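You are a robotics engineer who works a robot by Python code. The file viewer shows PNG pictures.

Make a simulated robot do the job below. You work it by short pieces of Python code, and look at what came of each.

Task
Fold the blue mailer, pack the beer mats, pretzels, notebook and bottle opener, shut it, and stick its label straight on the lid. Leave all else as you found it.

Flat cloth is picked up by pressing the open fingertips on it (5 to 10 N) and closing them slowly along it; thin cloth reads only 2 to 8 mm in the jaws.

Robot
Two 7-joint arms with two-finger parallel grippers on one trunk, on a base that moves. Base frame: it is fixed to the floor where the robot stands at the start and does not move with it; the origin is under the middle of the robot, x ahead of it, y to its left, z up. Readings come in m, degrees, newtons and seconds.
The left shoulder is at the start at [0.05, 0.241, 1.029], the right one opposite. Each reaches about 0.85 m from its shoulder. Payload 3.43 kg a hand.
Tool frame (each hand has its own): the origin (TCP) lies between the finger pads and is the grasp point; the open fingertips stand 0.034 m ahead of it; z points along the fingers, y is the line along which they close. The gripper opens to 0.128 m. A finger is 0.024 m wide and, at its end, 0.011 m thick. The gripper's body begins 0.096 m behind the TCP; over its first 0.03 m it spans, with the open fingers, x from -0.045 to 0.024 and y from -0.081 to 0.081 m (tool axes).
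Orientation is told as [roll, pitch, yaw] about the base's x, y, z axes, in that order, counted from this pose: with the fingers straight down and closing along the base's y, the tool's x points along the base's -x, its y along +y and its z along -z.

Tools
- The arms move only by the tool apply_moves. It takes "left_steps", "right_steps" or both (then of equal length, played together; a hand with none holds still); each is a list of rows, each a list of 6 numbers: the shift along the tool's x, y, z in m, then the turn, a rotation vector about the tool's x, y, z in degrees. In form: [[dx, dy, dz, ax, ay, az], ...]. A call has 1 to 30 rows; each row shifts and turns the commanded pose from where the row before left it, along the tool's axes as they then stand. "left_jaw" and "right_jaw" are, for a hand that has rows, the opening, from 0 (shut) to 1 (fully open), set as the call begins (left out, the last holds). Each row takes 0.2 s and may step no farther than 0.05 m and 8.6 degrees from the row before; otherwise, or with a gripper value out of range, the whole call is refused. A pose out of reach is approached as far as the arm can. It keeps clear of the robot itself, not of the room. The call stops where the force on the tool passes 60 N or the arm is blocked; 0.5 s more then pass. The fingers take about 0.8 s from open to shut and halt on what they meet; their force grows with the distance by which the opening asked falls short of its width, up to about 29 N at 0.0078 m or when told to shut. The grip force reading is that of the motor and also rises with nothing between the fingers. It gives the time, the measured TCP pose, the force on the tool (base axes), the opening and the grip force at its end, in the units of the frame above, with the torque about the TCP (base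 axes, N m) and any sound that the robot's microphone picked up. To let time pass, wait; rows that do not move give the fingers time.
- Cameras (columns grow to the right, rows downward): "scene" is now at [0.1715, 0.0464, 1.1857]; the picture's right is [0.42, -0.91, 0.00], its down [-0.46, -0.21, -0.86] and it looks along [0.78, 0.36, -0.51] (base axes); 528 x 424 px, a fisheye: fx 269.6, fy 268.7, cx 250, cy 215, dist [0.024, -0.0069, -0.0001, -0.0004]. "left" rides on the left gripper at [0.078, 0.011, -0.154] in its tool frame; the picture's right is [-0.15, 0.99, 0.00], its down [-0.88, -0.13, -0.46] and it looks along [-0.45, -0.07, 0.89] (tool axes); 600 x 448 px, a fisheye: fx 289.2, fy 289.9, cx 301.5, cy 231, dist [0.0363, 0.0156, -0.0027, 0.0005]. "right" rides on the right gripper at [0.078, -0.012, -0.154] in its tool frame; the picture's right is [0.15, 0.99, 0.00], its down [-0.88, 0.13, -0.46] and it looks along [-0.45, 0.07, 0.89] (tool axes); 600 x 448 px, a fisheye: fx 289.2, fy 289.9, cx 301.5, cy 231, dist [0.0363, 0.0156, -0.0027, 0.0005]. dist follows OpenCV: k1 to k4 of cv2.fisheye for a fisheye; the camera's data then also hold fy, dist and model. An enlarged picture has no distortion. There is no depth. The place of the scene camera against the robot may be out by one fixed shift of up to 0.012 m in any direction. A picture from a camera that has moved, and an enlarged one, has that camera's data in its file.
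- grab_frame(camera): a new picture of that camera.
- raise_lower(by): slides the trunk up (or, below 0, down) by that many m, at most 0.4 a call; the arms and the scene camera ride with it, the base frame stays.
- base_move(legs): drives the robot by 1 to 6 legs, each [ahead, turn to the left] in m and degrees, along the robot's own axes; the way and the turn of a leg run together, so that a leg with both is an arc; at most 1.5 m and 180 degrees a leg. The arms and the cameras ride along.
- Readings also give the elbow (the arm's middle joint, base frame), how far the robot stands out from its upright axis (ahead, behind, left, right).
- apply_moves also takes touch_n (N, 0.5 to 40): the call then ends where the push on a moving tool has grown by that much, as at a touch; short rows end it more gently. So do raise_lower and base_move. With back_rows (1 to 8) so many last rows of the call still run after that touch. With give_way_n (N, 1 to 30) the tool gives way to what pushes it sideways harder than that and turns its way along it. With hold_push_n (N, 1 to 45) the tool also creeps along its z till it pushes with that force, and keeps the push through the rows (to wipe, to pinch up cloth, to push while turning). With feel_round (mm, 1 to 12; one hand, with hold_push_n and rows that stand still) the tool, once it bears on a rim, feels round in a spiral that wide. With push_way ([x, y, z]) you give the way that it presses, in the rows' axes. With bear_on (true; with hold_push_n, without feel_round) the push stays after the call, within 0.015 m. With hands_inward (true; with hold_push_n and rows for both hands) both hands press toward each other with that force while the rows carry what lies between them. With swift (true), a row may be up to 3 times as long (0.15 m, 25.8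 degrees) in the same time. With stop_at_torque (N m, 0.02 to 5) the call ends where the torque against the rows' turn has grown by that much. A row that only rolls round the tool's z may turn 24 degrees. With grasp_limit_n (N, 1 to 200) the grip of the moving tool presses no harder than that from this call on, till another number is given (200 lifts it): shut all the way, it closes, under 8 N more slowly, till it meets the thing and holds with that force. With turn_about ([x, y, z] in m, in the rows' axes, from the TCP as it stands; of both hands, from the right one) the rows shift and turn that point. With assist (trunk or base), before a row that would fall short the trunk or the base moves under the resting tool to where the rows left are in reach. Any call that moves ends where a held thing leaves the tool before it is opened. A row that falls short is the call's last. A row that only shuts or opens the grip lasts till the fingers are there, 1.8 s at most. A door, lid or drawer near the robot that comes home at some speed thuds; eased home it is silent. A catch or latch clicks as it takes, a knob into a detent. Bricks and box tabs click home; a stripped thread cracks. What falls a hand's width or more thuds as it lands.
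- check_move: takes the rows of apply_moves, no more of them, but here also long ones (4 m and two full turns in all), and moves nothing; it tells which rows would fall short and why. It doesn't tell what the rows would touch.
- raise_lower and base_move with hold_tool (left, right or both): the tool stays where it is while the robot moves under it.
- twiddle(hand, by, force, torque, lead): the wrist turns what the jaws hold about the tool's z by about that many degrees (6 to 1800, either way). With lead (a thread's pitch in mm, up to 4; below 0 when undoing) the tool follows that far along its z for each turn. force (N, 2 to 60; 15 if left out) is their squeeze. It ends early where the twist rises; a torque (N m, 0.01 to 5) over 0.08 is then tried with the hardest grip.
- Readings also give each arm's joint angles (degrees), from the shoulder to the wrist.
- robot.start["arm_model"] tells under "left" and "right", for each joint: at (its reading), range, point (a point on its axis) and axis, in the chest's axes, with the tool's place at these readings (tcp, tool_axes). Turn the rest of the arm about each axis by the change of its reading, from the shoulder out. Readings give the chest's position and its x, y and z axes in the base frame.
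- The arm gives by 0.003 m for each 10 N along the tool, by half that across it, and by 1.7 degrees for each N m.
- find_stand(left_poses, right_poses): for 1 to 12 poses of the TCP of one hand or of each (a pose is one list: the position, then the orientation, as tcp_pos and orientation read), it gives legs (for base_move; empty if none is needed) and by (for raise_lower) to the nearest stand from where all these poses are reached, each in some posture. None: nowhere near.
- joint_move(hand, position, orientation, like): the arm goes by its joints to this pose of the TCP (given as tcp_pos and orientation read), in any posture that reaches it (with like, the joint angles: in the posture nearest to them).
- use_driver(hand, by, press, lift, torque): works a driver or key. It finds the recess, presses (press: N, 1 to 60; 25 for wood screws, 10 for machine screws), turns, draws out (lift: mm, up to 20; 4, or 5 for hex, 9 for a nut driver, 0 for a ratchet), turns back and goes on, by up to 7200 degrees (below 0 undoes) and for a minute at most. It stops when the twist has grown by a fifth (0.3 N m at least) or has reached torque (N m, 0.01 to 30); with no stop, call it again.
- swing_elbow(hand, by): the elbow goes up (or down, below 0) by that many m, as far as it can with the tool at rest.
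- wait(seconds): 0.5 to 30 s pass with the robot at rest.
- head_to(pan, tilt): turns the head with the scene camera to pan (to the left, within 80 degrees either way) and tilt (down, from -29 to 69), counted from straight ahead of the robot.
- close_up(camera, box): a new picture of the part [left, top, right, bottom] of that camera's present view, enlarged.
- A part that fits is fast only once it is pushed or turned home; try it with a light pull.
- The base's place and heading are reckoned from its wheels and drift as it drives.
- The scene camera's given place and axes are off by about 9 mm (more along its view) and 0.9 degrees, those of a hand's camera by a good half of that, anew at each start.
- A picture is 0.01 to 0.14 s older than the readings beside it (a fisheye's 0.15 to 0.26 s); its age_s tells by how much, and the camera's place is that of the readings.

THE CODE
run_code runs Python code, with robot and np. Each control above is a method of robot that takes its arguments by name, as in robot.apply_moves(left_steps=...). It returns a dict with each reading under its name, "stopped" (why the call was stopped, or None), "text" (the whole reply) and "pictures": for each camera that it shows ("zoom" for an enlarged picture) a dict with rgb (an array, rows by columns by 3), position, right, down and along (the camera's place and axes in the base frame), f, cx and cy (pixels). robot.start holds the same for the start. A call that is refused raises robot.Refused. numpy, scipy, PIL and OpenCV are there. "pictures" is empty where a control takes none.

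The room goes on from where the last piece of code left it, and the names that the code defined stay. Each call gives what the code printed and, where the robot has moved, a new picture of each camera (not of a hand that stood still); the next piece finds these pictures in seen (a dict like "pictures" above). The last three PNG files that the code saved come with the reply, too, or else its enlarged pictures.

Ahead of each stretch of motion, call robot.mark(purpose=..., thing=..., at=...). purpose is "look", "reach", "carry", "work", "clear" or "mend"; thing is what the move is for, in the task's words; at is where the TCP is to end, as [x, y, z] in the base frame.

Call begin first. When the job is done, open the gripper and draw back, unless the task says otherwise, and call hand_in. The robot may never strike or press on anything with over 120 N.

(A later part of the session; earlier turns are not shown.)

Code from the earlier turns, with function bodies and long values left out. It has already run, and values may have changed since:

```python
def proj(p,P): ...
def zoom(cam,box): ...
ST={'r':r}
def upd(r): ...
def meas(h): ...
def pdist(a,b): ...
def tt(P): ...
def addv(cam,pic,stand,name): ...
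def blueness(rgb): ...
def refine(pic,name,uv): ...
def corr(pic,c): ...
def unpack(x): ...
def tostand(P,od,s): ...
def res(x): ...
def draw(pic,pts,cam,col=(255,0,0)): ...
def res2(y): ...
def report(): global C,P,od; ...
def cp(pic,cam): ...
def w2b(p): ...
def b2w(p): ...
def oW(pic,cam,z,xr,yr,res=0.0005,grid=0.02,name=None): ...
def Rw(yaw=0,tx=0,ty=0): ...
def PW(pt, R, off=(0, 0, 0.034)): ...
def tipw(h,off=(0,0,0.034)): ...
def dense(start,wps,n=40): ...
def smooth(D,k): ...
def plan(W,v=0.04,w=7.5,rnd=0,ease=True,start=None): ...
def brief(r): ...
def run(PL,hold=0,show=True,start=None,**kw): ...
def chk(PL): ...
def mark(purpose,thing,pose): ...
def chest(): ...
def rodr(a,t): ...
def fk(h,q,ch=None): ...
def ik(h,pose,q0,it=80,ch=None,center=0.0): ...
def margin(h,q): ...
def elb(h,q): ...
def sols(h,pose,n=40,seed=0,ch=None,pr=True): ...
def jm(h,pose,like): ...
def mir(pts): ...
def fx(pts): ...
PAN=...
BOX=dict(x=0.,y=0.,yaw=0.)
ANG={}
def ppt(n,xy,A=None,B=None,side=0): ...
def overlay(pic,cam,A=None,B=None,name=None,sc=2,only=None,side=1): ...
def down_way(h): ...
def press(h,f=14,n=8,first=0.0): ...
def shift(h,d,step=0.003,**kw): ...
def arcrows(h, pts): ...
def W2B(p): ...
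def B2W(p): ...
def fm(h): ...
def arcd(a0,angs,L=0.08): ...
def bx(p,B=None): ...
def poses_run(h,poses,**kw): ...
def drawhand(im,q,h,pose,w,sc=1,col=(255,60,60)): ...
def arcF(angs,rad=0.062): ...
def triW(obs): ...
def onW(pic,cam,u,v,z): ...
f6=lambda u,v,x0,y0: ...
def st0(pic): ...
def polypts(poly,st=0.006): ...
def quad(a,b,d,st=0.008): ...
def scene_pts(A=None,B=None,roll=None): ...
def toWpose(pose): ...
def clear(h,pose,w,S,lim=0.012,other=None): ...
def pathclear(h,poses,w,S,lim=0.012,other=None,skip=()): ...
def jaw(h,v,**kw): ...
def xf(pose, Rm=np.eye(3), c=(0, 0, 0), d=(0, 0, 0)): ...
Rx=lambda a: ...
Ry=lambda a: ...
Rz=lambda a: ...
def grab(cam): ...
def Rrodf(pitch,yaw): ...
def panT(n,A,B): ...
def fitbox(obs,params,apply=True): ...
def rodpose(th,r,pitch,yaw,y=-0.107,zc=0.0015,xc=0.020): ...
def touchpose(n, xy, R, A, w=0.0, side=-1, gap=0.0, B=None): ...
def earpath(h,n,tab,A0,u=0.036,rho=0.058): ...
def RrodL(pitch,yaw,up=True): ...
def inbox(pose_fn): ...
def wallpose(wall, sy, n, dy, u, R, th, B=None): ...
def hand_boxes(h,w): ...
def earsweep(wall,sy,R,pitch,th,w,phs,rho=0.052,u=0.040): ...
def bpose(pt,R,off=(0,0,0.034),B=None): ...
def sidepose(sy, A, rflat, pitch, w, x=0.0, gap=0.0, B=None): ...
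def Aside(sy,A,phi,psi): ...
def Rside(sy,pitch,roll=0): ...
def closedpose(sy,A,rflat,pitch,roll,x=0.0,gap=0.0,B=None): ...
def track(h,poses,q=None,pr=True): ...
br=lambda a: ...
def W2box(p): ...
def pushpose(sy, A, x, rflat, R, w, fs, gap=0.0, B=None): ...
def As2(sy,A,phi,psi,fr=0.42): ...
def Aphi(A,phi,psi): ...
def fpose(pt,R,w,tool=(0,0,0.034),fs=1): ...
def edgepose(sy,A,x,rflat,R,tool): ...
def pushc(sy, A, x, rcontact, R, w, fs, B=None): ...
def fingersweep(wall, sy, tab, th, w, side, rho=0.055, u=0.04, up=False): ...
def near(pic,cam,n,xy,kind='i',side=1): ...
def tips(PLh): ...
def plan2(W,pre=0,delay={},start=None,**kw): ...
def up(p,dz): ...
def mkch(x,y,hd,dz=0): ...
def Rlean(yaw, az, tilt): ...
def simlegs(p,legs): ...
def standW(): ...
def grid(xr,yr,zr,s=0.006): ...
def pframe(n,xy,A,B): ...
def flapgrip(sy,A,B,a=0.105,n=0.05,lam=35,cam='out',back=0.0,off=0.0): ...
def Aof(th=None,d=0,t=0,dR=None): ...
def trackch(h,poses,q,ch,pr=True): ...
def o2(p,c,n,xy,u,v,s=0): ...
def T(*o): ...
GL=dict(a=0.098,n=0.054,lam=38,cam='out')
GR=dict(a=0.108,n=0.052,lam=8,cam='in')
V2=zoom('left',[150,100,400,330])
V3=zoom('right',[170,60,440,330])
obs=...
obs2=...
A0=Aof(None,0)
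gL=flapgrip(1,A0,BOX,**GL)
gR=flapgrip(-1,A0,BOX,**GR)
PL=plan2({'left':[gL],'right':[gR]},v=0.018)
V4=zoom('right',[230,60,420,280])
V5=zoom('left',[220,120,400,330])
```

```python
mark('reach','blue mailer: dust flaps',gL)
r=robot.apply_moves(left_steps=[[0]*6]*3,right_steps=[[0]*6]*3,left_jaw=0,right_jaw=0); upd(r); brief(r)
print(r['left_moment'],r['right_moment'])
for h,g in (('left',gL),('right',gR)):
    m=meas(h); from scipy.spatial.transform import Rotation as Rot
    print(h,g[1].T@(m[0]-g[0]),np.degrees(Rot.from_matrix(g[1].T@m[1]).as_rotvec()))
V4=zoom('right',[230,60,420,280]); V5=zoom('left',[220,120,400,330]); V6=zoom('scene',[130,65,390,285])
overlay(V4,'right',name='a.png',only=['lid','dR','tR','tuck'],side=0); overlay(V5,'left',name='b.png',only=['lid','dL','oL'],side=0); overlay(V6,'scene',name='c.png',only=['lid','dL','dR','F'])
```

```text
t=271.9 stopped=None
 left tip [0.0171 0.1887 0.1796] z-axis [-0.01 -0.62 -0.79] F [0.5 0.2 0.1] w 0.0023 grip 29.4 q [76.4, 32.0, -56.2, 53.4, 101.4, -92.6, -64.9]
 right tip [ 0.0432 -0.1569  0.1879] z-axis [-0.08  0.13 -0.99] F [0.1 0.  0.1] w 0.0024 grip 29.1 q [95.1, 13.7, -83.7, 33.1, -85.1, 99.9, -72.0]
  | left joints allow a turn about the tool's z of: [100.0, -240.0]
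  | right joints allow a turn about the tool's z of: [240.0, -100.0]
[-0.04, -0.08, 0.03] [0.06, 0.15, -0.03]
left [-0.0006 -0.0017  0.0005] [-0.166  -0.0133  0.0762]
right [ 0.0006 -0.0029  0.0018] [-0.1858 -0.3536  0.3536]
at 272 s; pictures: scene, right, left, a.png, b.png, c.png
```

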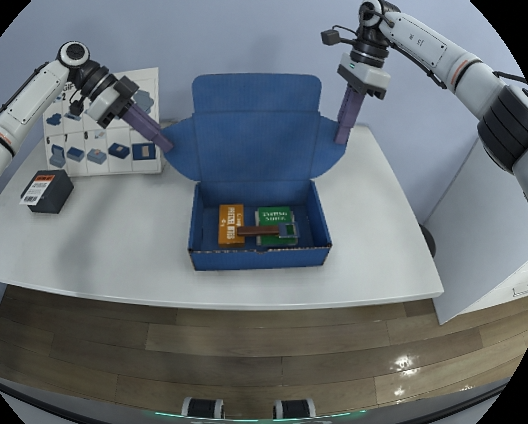

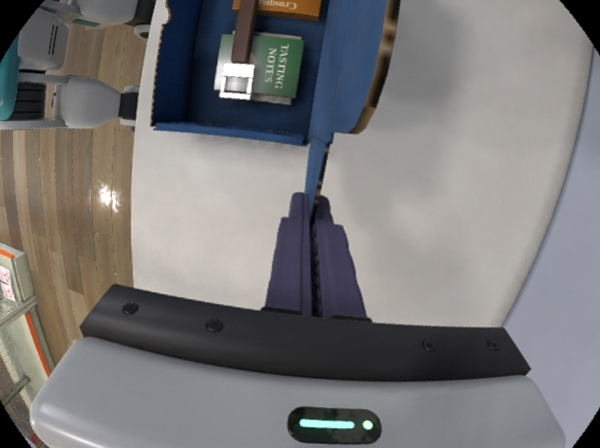

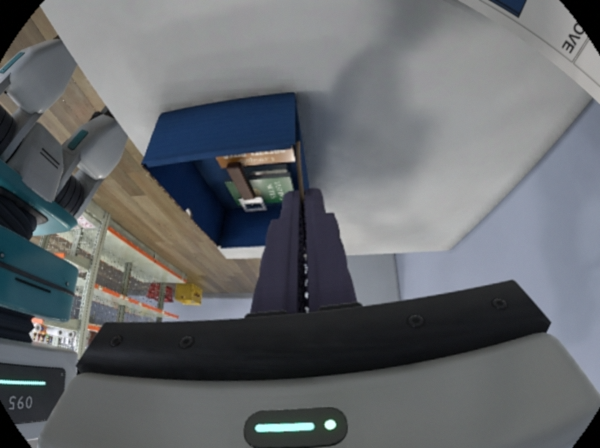

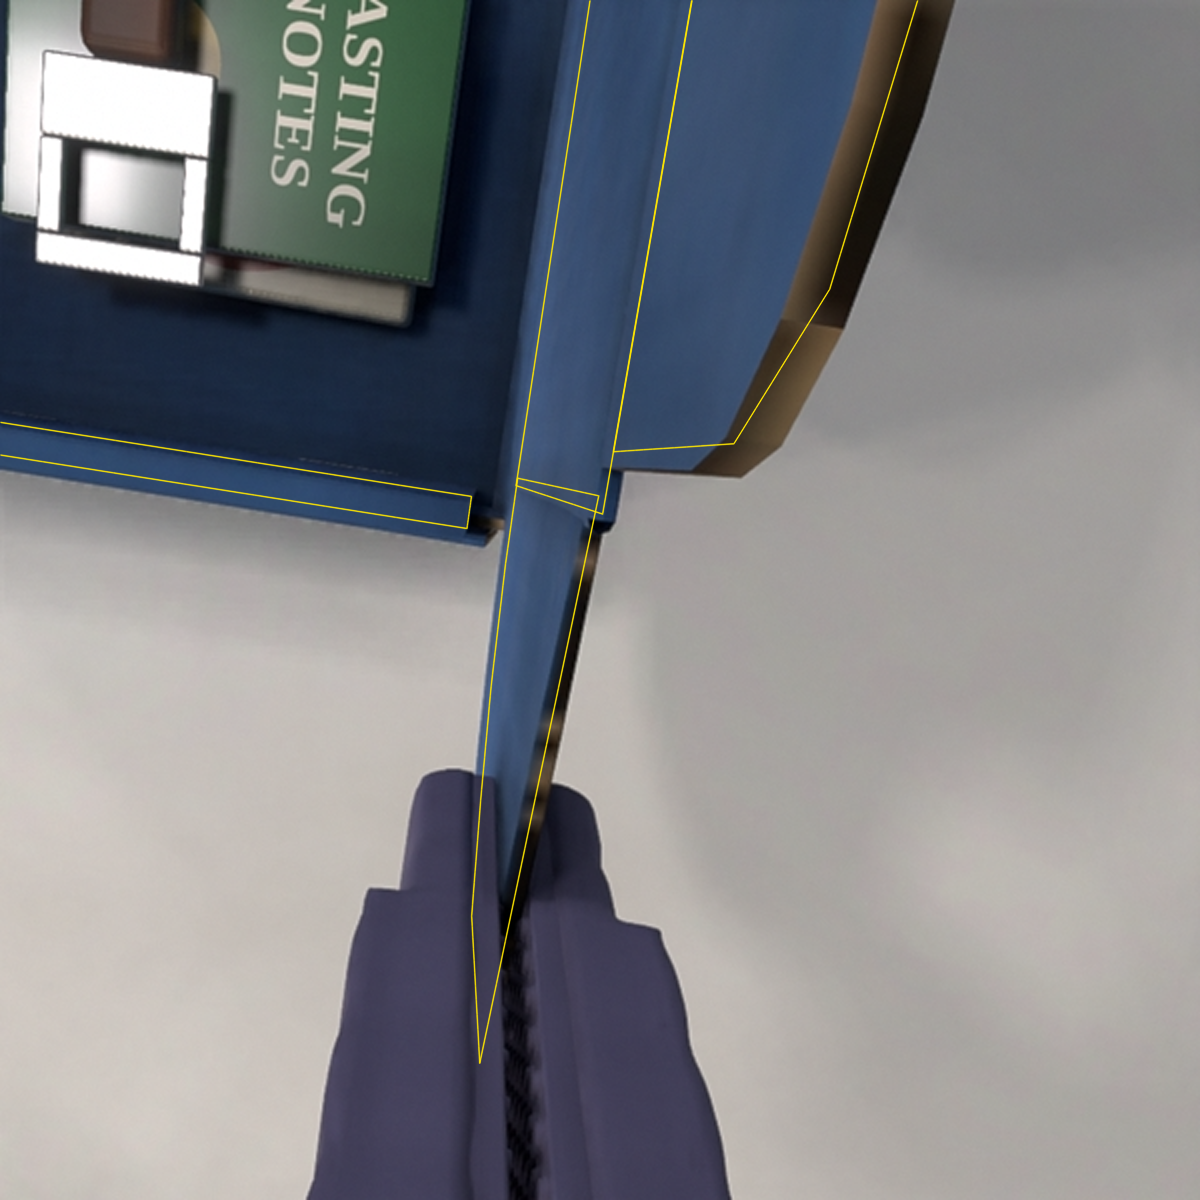

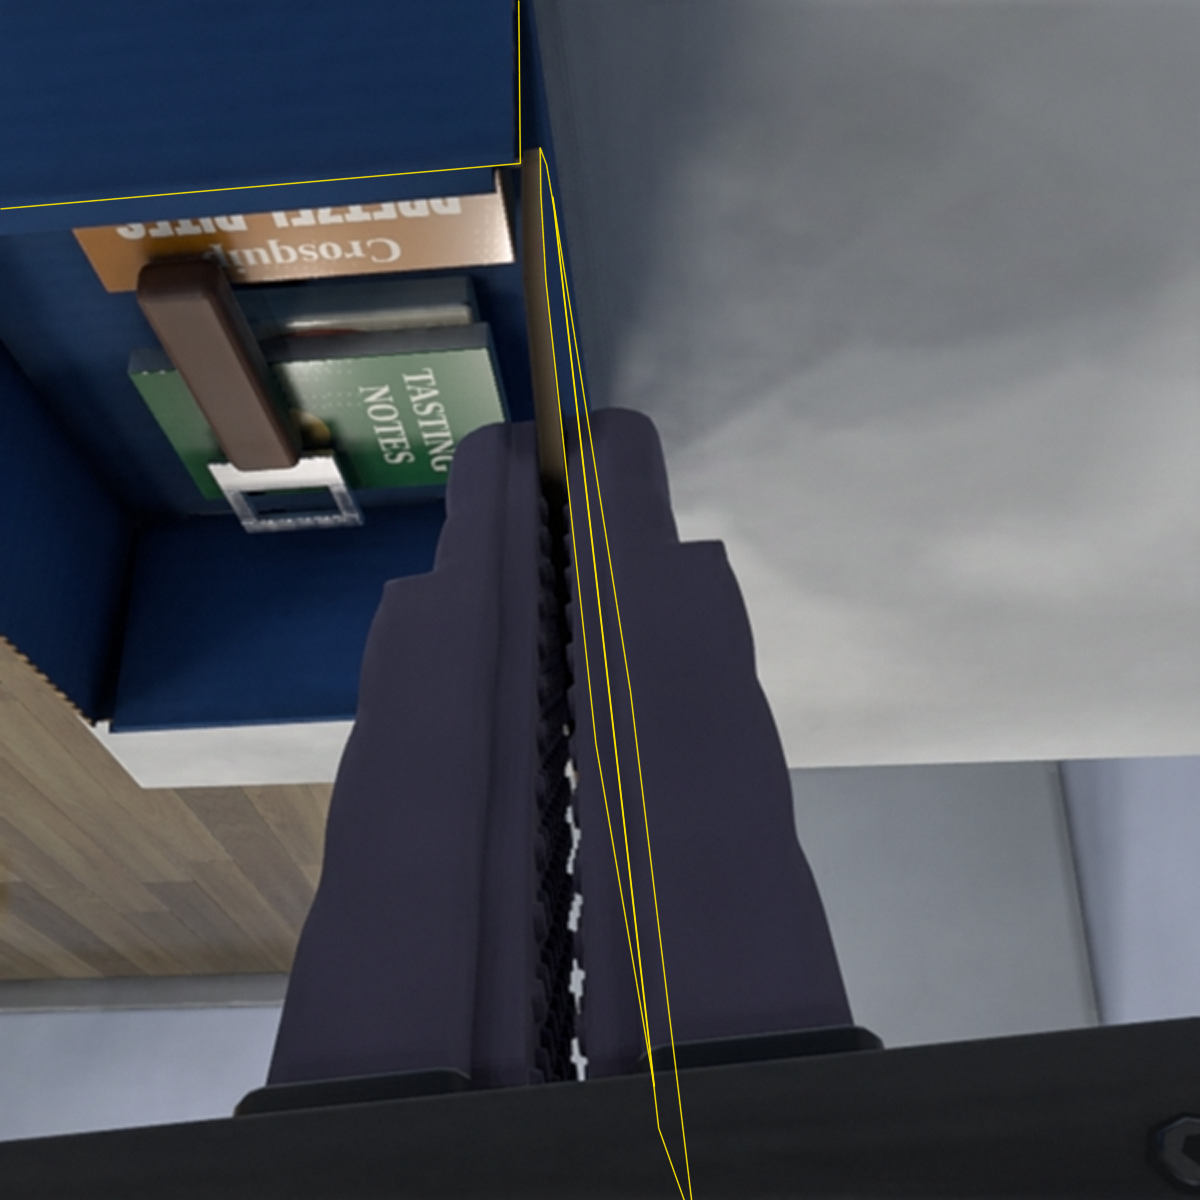

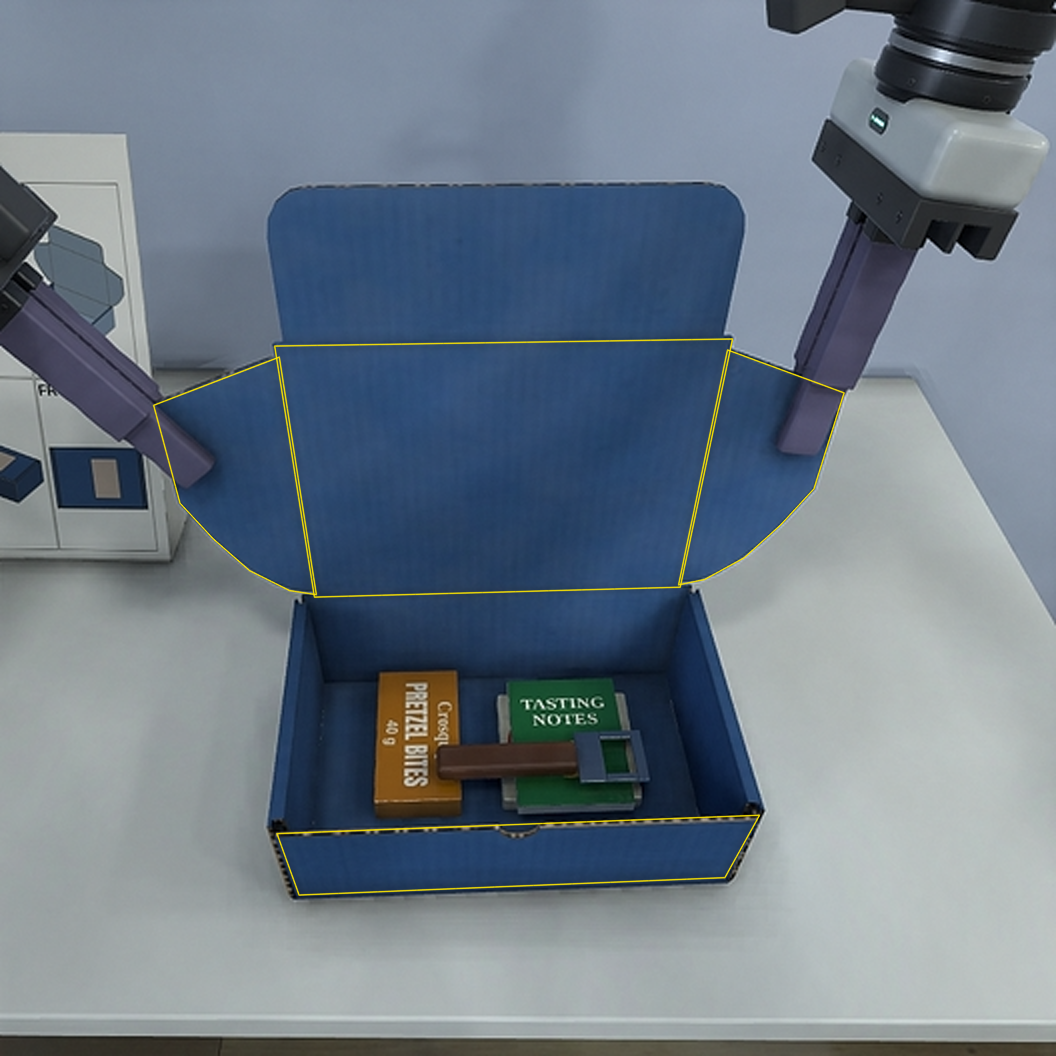

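```python
GL=dict(a=0.098,n=0.0535,lam=38,cam='out'); GR=dict(a=0.106,n=0.0497,lam=8,cam='in')
BOX['x']-=0.001; BOX['y']-=0.0005
th0=180-ANG['B']
def both(th,d,dR=None): 
    A=Aof(th,d,0,dR); return flapgrip(1,A,BOX,**GL),flapgrip(-1,A,BOX,**GR)
ds=[3,9,16,23,30,37,44,51,58,65,72,79,86,92,96]
seqF=[both(th0+(88-th0)*d/96,d) for d in ds]
st0=dict(zip(('left','right'),both(th0,0)))
PL={'left':[s[0] for s in seqF],'right':[s[1] for s in seqF]}
chk(PL)
track('left',PL['left'][::4]+PL['left'][-1:]); track('right',PL['right'][::4]+PL['right'][-1:])
for d in (30,60,96):
    A=Aof(th0+(88-th0)*d/96,d); Sx=scene_pts(A); p=both(th0+(88-th0)*d/96,d)
    print(d,clear('left',p[0],0.003,Sx,lim=0.03),clear('right',p[1],0.003,Sx,lim=0.03))
```

```text
15 rows: every row is in reach
[ 75.  34. -56.  59. 101. -90. -60.] 0.0 [-0.28  0.42  0.33]
[ 68.  49. -57.  95.  89. -72. -16.] 0.0001 [-0.33  0.48  0.31]
[ 69.  49. -62. 116.  62. -74.  34.] 0.0 [-0.33  0.48  0.31]
[ 71.  33. -68. 119.  42. -98.  72.] 0.0 [-0.28  0.41  0.3 ]
[  72.   26.  -70.  116.   38. -106.   82.] 0.0001 [-0.26  0.38  0.3 ]
[ 95.  15. -83.  37. -85.  99. -68.] 0.0 [-0.22 -0.29  0.41]
[ 94.  27. -83.  63. -86.  94. -27.] 0.0 [-0.24 -0.35  0.41]
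[ 95.  31. -85.  77. -89.  91.  11.] 0.0 [-0.25 -0.36  0.41]
[ 96.  29. -86.  84. -92.  91.  47.] 0.0 [-0.24 -0.36  0.41]
[ 96.  28. -87.  84. -94.  91.  59.] 0.0 [-0.24 -0.35  0.42]
30 {'dL': (0.0, 'tip-')} {'dR': (0.0, 'tip-')}
60 {'dL': (0.0, 'tip-')} {'dR': (0.0, 'tip+')}
96 {'dL': (0.0, 'tip-')} {'dR': (0.0, 'tip-')}
at 272 s; pictures: scene
```

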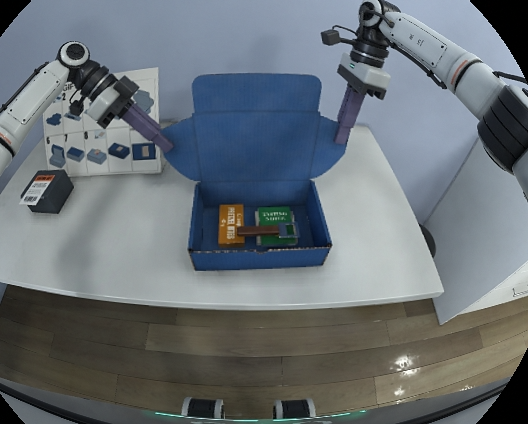

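```python
print(robot.start['arm_model']['left']['range'])
seqC=[both(t,96) for t in (85,79,73,67,61,55,50,46)]
PLall={'left':[s[0] for s in seqF+seqC],'right':[s[1] for s in seqF+seqC]}
chk(PLall)
track('left',PLall['left'][2::2],pr=True); 
for t in (70,55,46):
    Sx=scene_pts(Aof(t,96)); p=both(t,96); print(t,clear('left',p[0],0.003,Sx,lim=0.03),clear('right',p[1],0.003,Sx,lim=0.03))
```

```text
[[-66.0, 170.0], [-23.0, 147.0], [-147.0, 147.0], [2.0, 144.0], [-164.0, 164.0], [-115.0, 115.0], [-172.0, 172.0]]
23 rows: every row is in reach
[ 70.  43. -56.  79.  98. -80. -39.] 0.0001 [-0.31  0.46  0.31]
[ 68.  49. -57.  95.  89. -72. -16.] 0.0 [-0.33  0.48  0.31]
[ 68.  52. -59. 108.  76. -69.   9.] 0.0 [-0.34  0.49  0.32]
[ 69.  49. -62. 116.  62. -74.  34.] 0.0 [-0.33  0.48  0.31]
[ 70.  43. -65. 120.  50. -85.  55.] 0.0 [-0.31  0.45  0.31]
[ 71.  33. -68. 119.  42. -98.  72.] 0.0 [-0.28  0.41  0.3 ]
[  72.   26.  -70.  116.   38. -106.   82.] 0.0001 [-0.26  0.38  0.3 ]
[  69.   28.  -77.  124.   25. -106.   89.] 0.0002 [-0.27  0.39  0.29]
[  65.   28.  -89.  129.    5. -107.   97.] 0.0 [-0.28  0.39  0.26]
[  61.   26. -102.  127.  -17. -109.  103.] 0.0 [-0.29  0.38  0.24]
[  58.   24. -110.  121.  -30. -111.  109.] 0.0002 [-0.29  0.37  0.22]
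70 {'dL': (0.0, 'tip+')} {'dR': (0.0, 'tip-')}
55 {'dL': (0.0, 'tip+')} {'dR': (0.0, 'tip+')}
46 {'eFL': (0.024, 'tip+'), 'dL': (0.0, 'tip+'), 'oL': (0.0199, 'tip+'), 'tL': (0.0191, 'tip+'), 'iL': (0.0192, 'tip+')} {'dR': (0.0, 'tip-'), 'tR': (0.03, 'tip+'), 'iR': (0.03, 'tip+')}
at 272 s; pictures: scene
```

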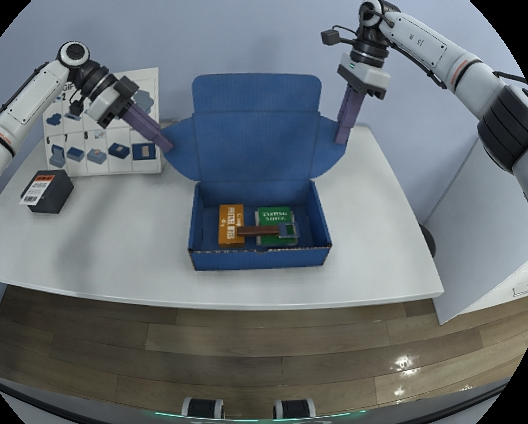

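```python
mark('work','blue mailer: fold dust flaps',PL['left'][-1])
r=run(PL,start=st0,hold=1)
print(r['left_moment'],r['right_moment'])
ANG.update(Aof(88,96))
V4=zoom('right',[180,20,460,300]); V5=zoom('left',[150,40,450,330]); V6=zoom('scene',[130,65,390,285])
overlay(V4,'right',name='a.png',only=['lid','dR','tR','tuck'],side=0); overlay(V5,'left',name='b.png',only=['lid','dL','tL'],side=0); overlay(V6,'scene',name='c.png',only=['lid','dL','dR','F'])
```

```text
t=275.5 stopped=None
 left tip [-0.0439  0.1249  0.1791] z-axis [ 0.64  0.12 -0.76] F [ 0.4  1.9 -2.7] w 0.0023 grip 28.8 q [72.6, 26.2, -71.1, 115.9, 38.5, -105.6, 82.9]
 right tip [-0.0203 -0.108   0.1864] z-axis [ 0.17  0.   -0.99] F [ 0.7 -1.3 -0.2] w 0.0024 grip 29.4 q [96.9, 27.8, -87.5, 84.1, -92.7, 91.0, 59.1]
  | left joints allow a turn about the tool's z of: [290.0, -100.0]
  | right joints allow a turn about the tool's z of: [110.0, -230.0]
[0.02, -0.22, 0.03] [0.16, 0.26, 0.01]
at 276 s; pictures: scene, right, left, a.png, b.png, c.png
```

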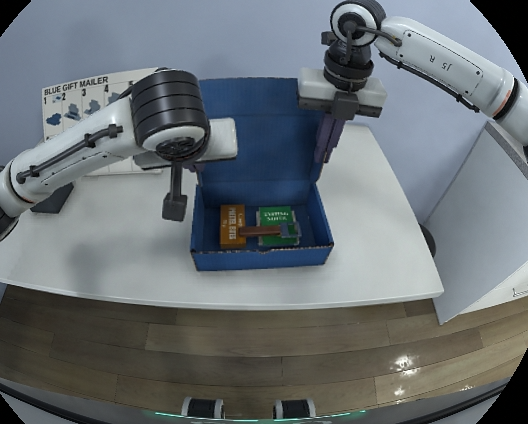

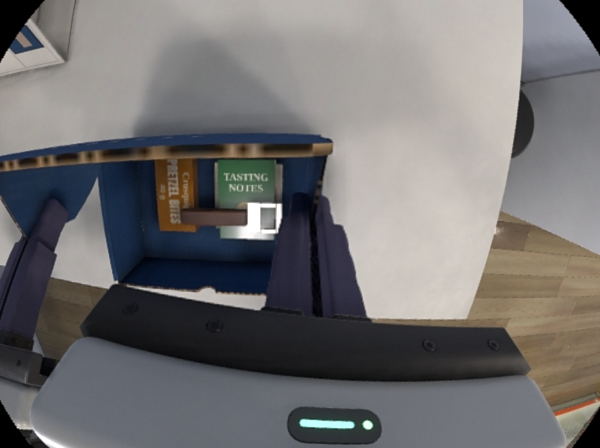

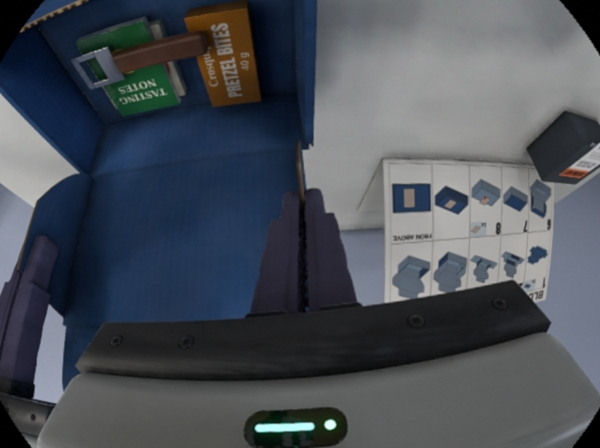

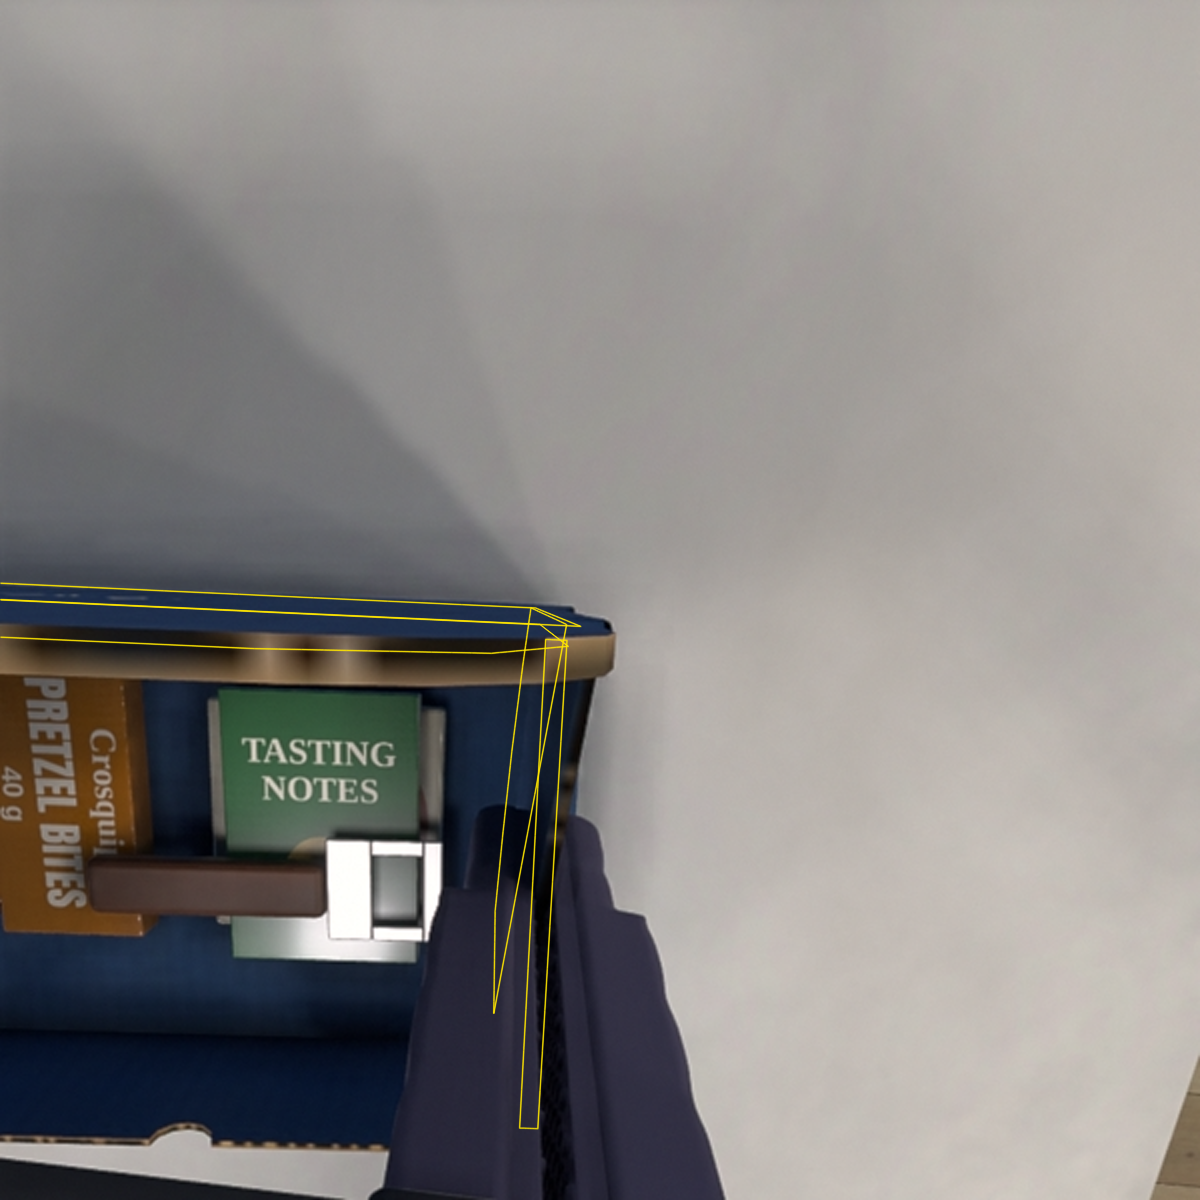

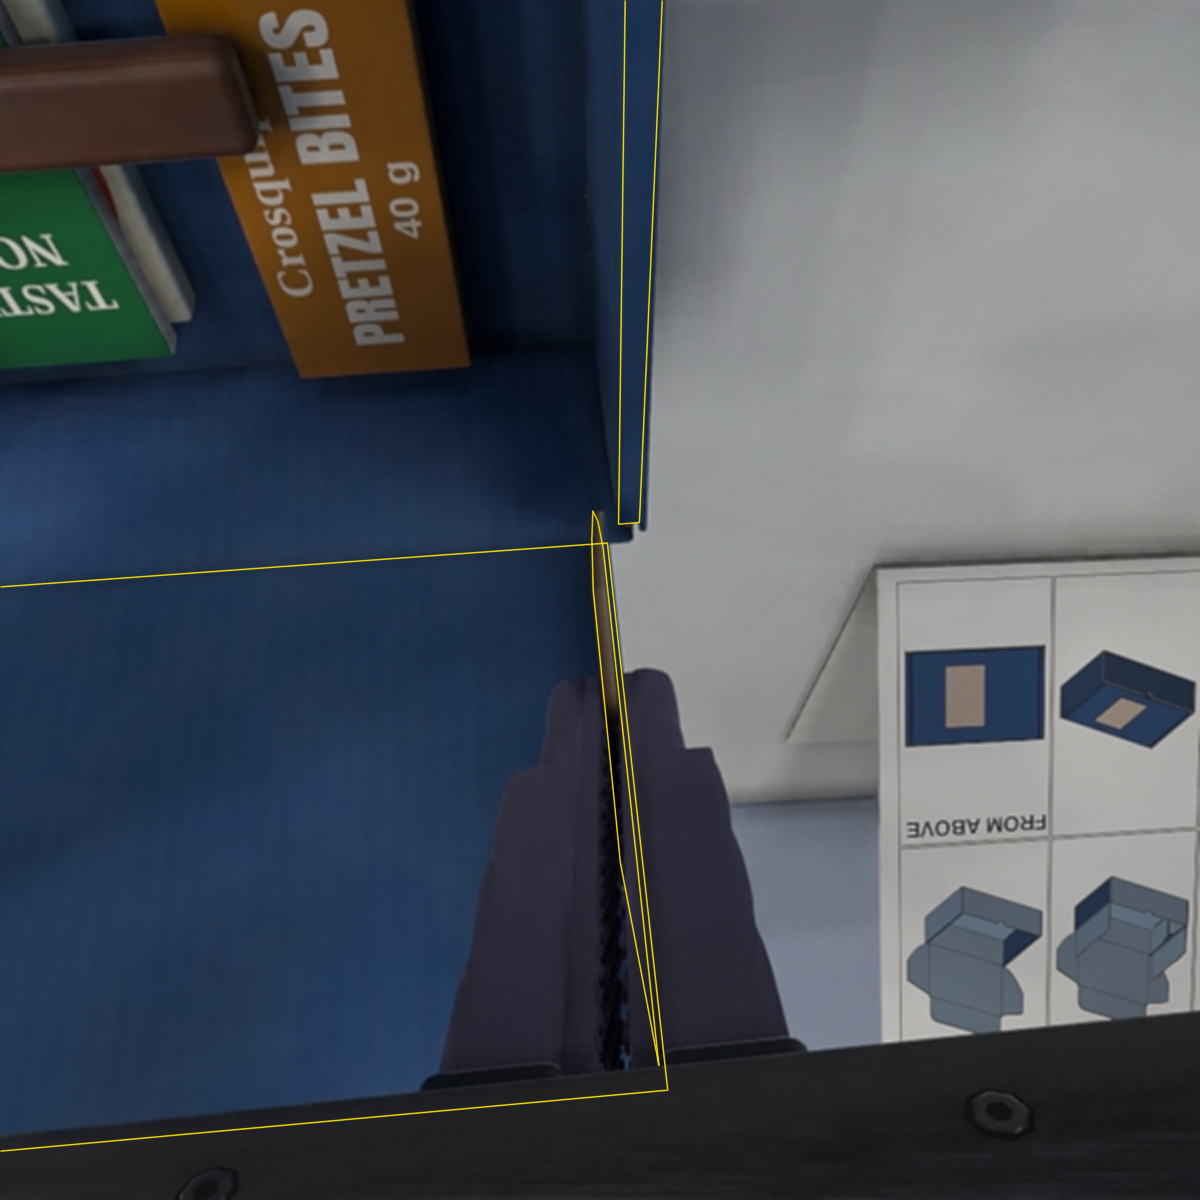

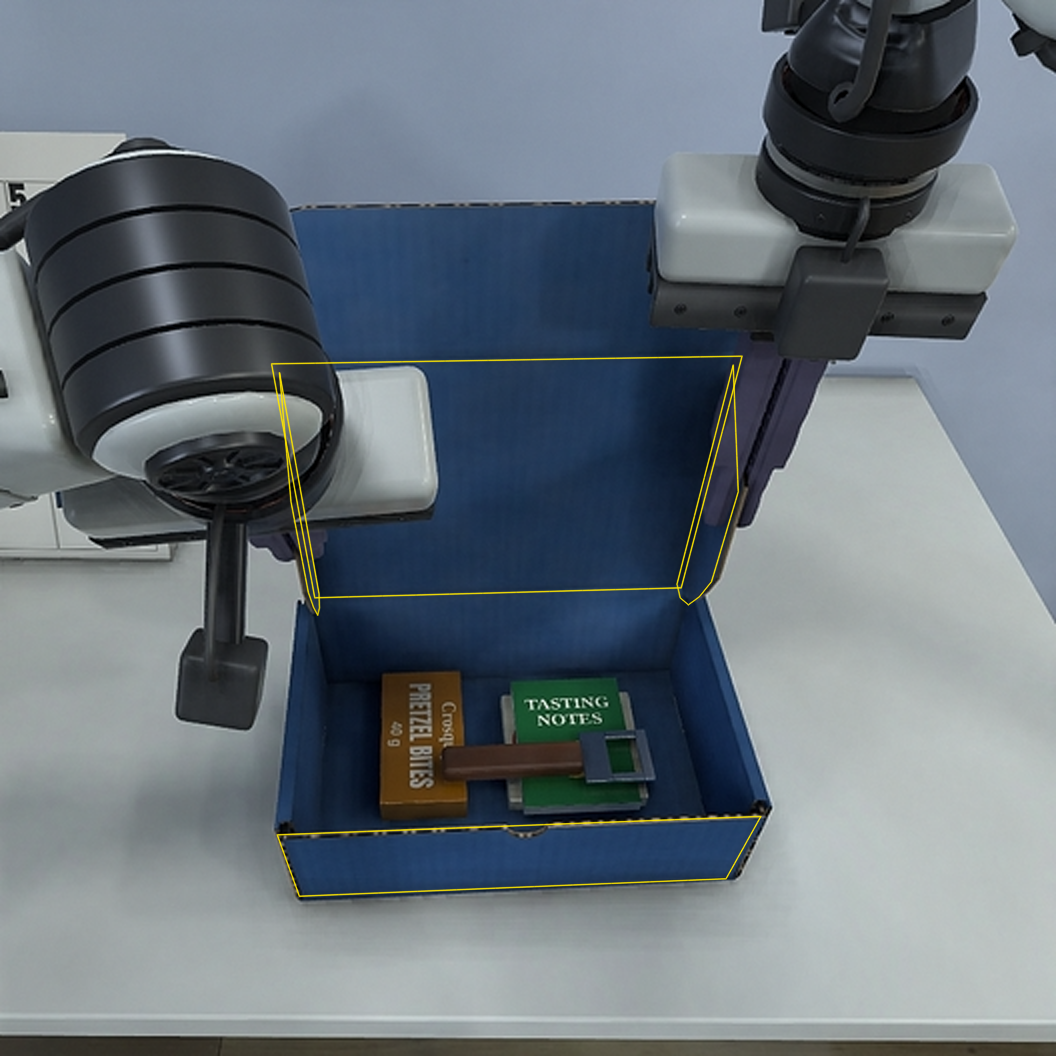

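```python
BOX['y']-=0.003; BOX['yaw']+=0.5
st0=dict(zip(('left','right'),both(88,96)))
seqC=[both(t,96) for t in (86,82,77,72,67,62,57,52,48,46)]
PL={'left':[up(s[0],-0.001*min(1,(i+1)/3)) for i,s in enumerate(seqC)],'right':[s[1] for s in seqC]}
mark('work','blue mailer: swing lid down, dust flaps inside',PL['left'][-1])
r=run(PL,start=st0,hold=1)
print(r['left_moment'],r['right_moment'])
ANG.update(Aof(46,96))
V4=zoom('right',[100,20,460,340]); V5=zoom('left',[50,20,450,340]); V6=zoom('scene',[150,120,390,300])
overlay(V4,'right',name='a.png',only=['lid','dR','tR','tuck'],side=0); overlay(V5,'left',name='b.png',only=['lid','dL','tL','dR','tR'],side=0); overlay(V6,'scene',name='c.png',only=['lid','tuck','F'])
```

```text
t=278.0 stopped=None
 left tip [-0.0902  0.1209  0.1162] z-axis [ 0.98  0.14 -0.14] F [3.  3.2 5.4] w 0.0023 grip 29.2 q [55.8, 24.6, -108.7, 120.0, -32.0, -110.0, 107.8]
 right tip [-0.0769 -0.1123  0.1237] z-axis [ 0.8   0.04 -0.6 ] F [-2.  -3.5 -0.2] w 0.0024 grip 29.3 q [83.3, 41.9, -106.1, 134.2, -161.2, 85.5, 105.8]
  | left joints allow a turn about the tool's z of: [290.0, -100.0]
  | right joints allow a turn about the tool's z of: [80.0, -310.0]
[0.03, 0.05, 0.14] [0.05, -0.42, 0.05]
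at 278 s; pictures: scene, right, left, a.png, b.png, c.png
```

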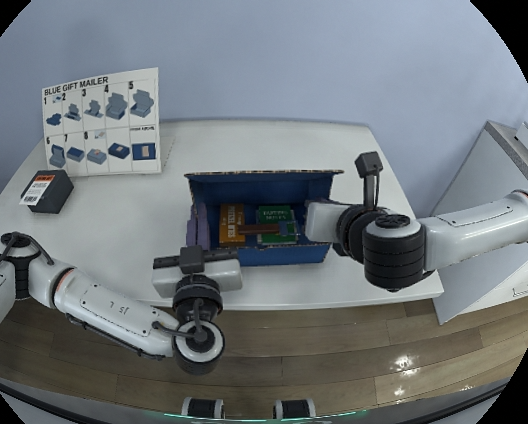

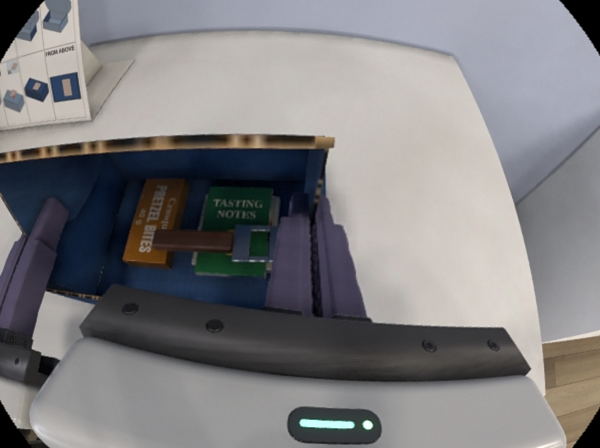

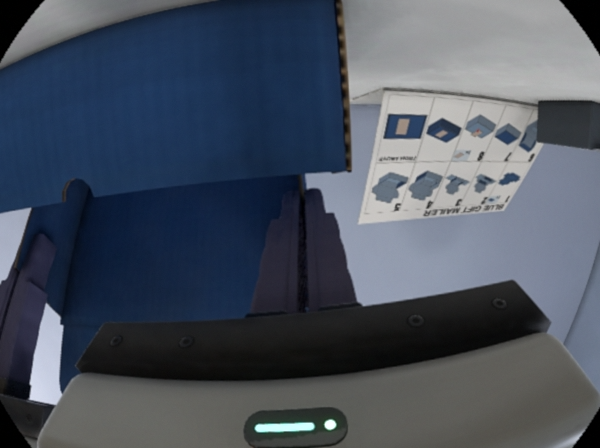

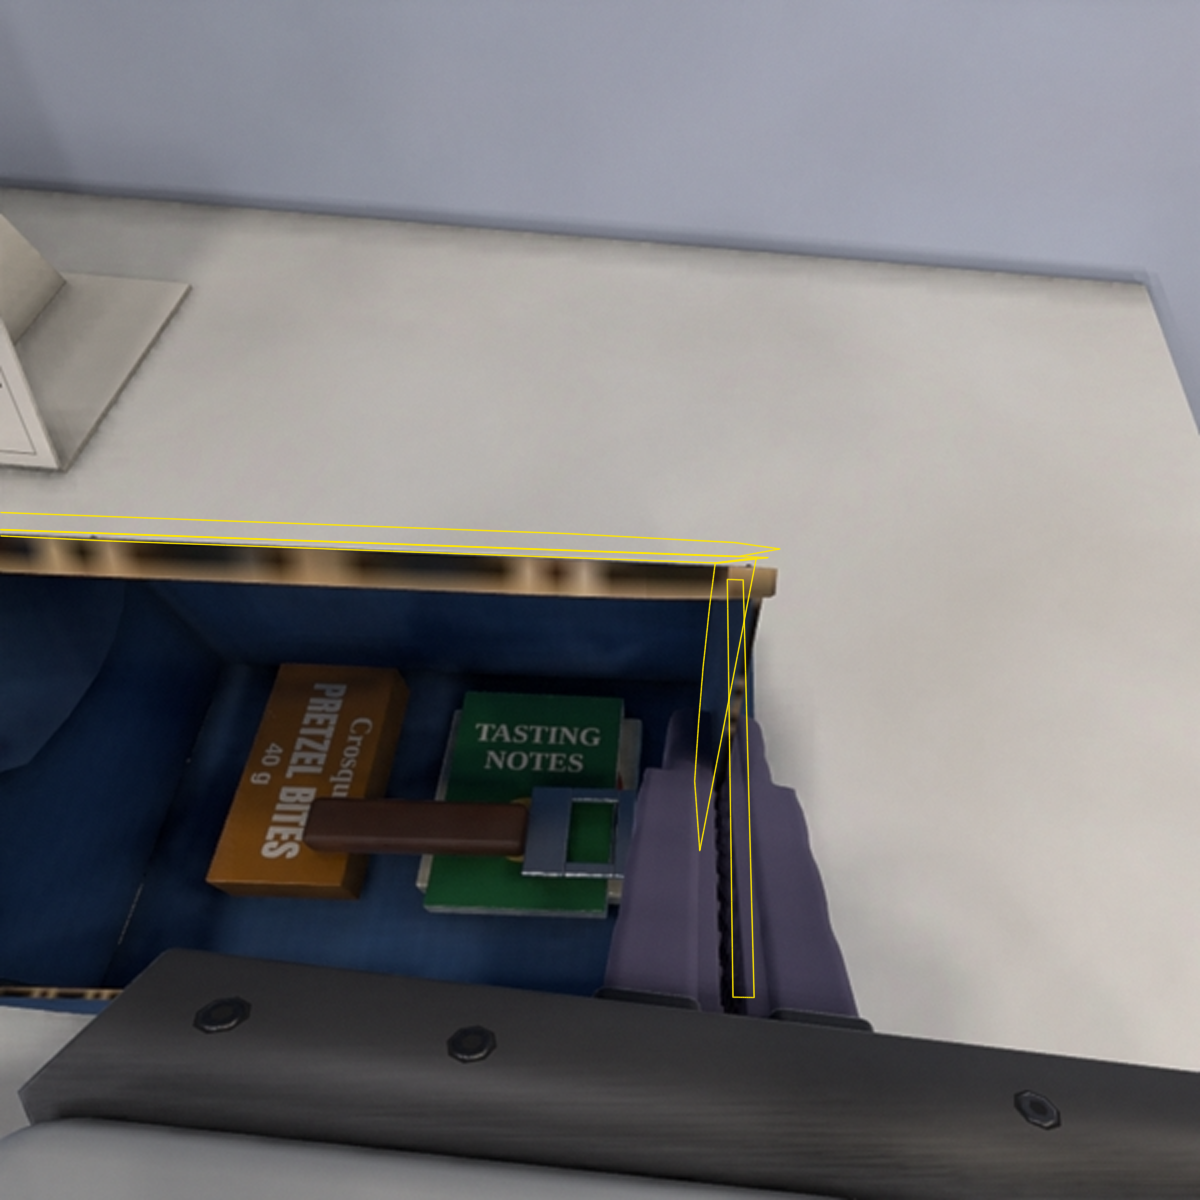

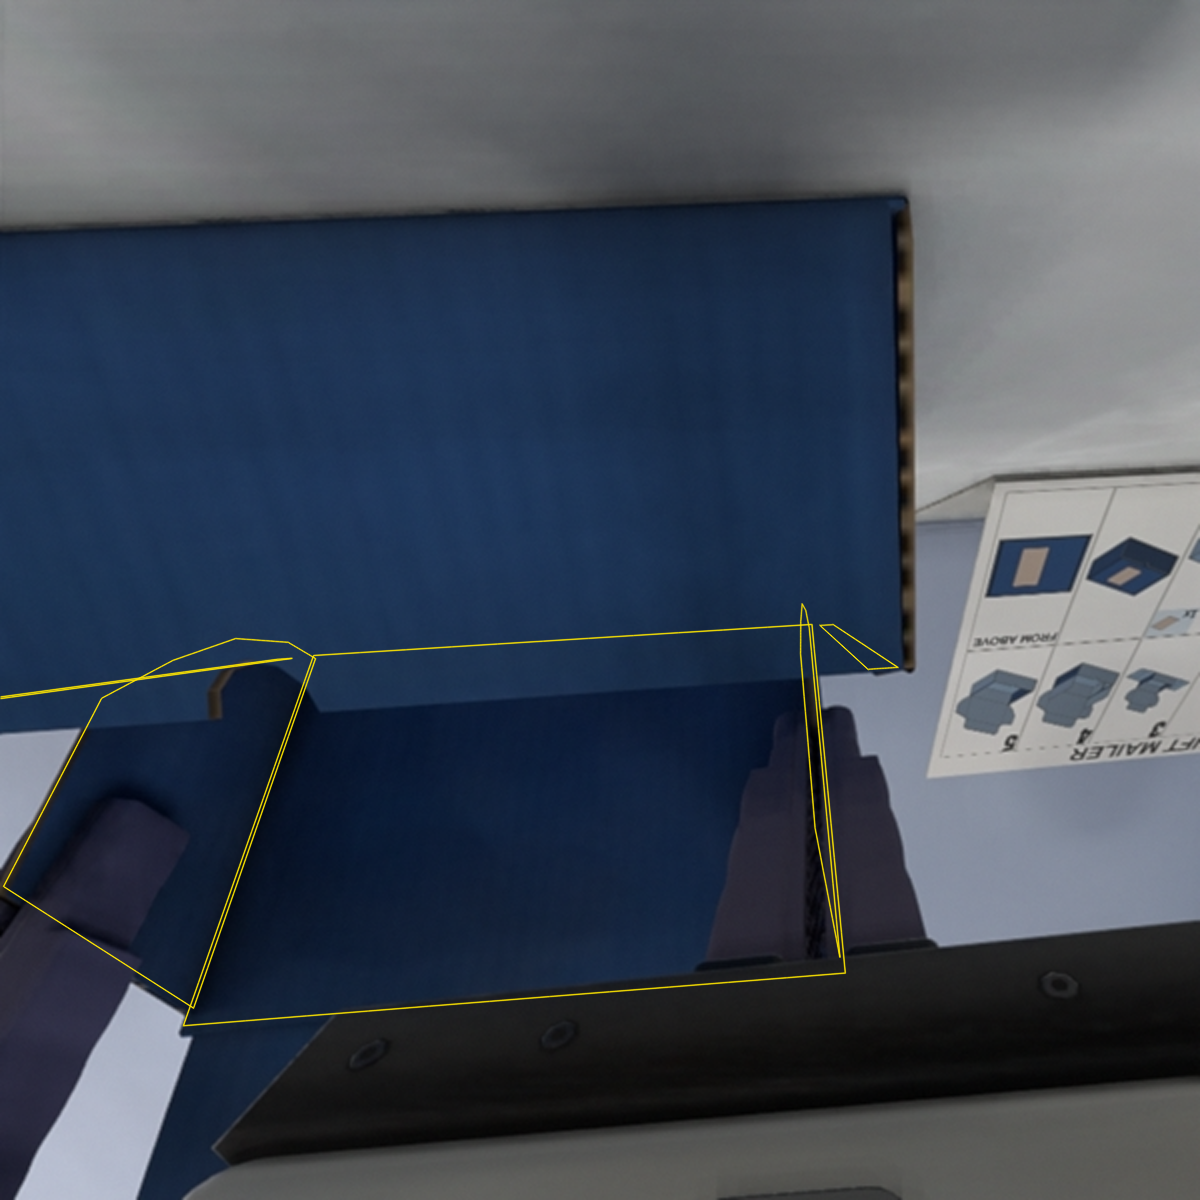

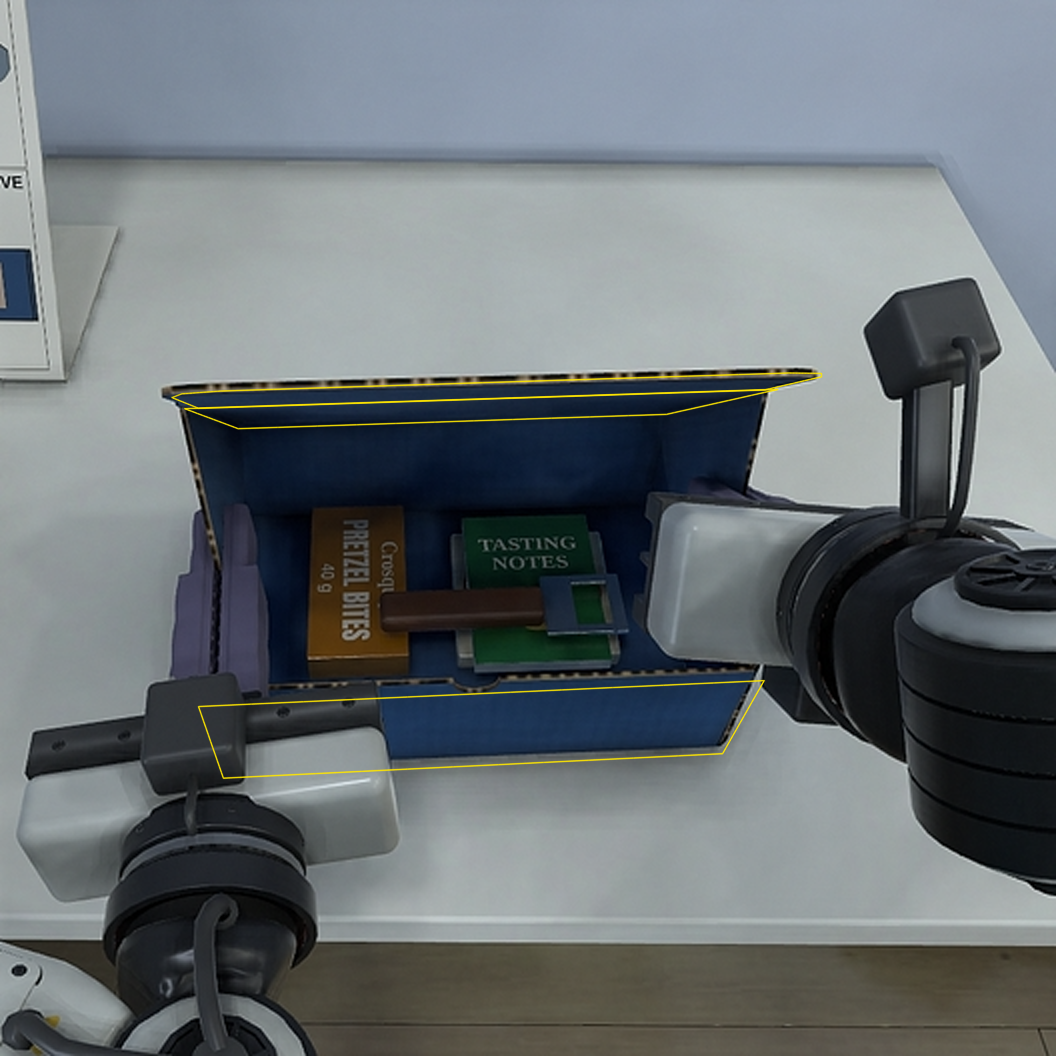

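```python
PAN['lid']=('B',(0.167,0),(0,-1),[(0.167,-0.1225),(0.3385,-0.1225),(0.3385,0.1225),(0.167,0.1225)])
PAN['tuck']=('lid',(0.3385,0),(0,-1),[(0.3385,-0.117),(0.393,-0.117),(0.407,-0.111),(0.413,-0.097),(0.413,0.097),(0.407,0.111),(0.393,0.117),(0.3385,0.117)])
obs=[o2(V5,'left','F',(-0.1662,0.1305),906,668,-1),o2(V5,'left','F',(-0.0865,0.1305),895,200,-1),o2(V6,'scene','F',(-0.0865,-0.1305),722,743,-1),o2(V6,'scene','F',(-0.1662,-0.1305),760,666),
o2(V6,'scene','lid',(0.3385,0.1225),180,403,1),o2(V6,'scene','lid',(0.3385,-0.1225),772,393,1),o2(V5,'left','lid',(0.3385,-0.1225),180,1033,1),o2(V6,'scene','tuck',(0.393,0.117),163,393),o2(V6,'scene','tuck',(0.393,-0.117),822,374),o2(V4,'right','tuck',(0.393,-0.117),776,582)]
ANG['B']=90; ANG['lid']=44
fitbox(obs,['x','y','yaw','F','B','lid'])
print('theta',180-ANG['B']-ANG['lid'])
overlay(V6,'scene',name='c.png',only=['lid','tuck','F','dL','dR'])
```

```text
{'x': -0.0615, 'y': 0.0054, 'yaw': 4.4198, 'F': 85.8215, 'B': 90.3166, 'lid': 44.3638} res [-4.4 -2.8 -4.  -0.7 -2.4  2.6 -1.5  2.7  0.1  3.2  2.5  0.2 -3.9 -0.1  1.9  1.9 -1.8  2.8 -5.4 -3.2]
theta 45.319588295283836
at 278 s; pictures: c.png
```

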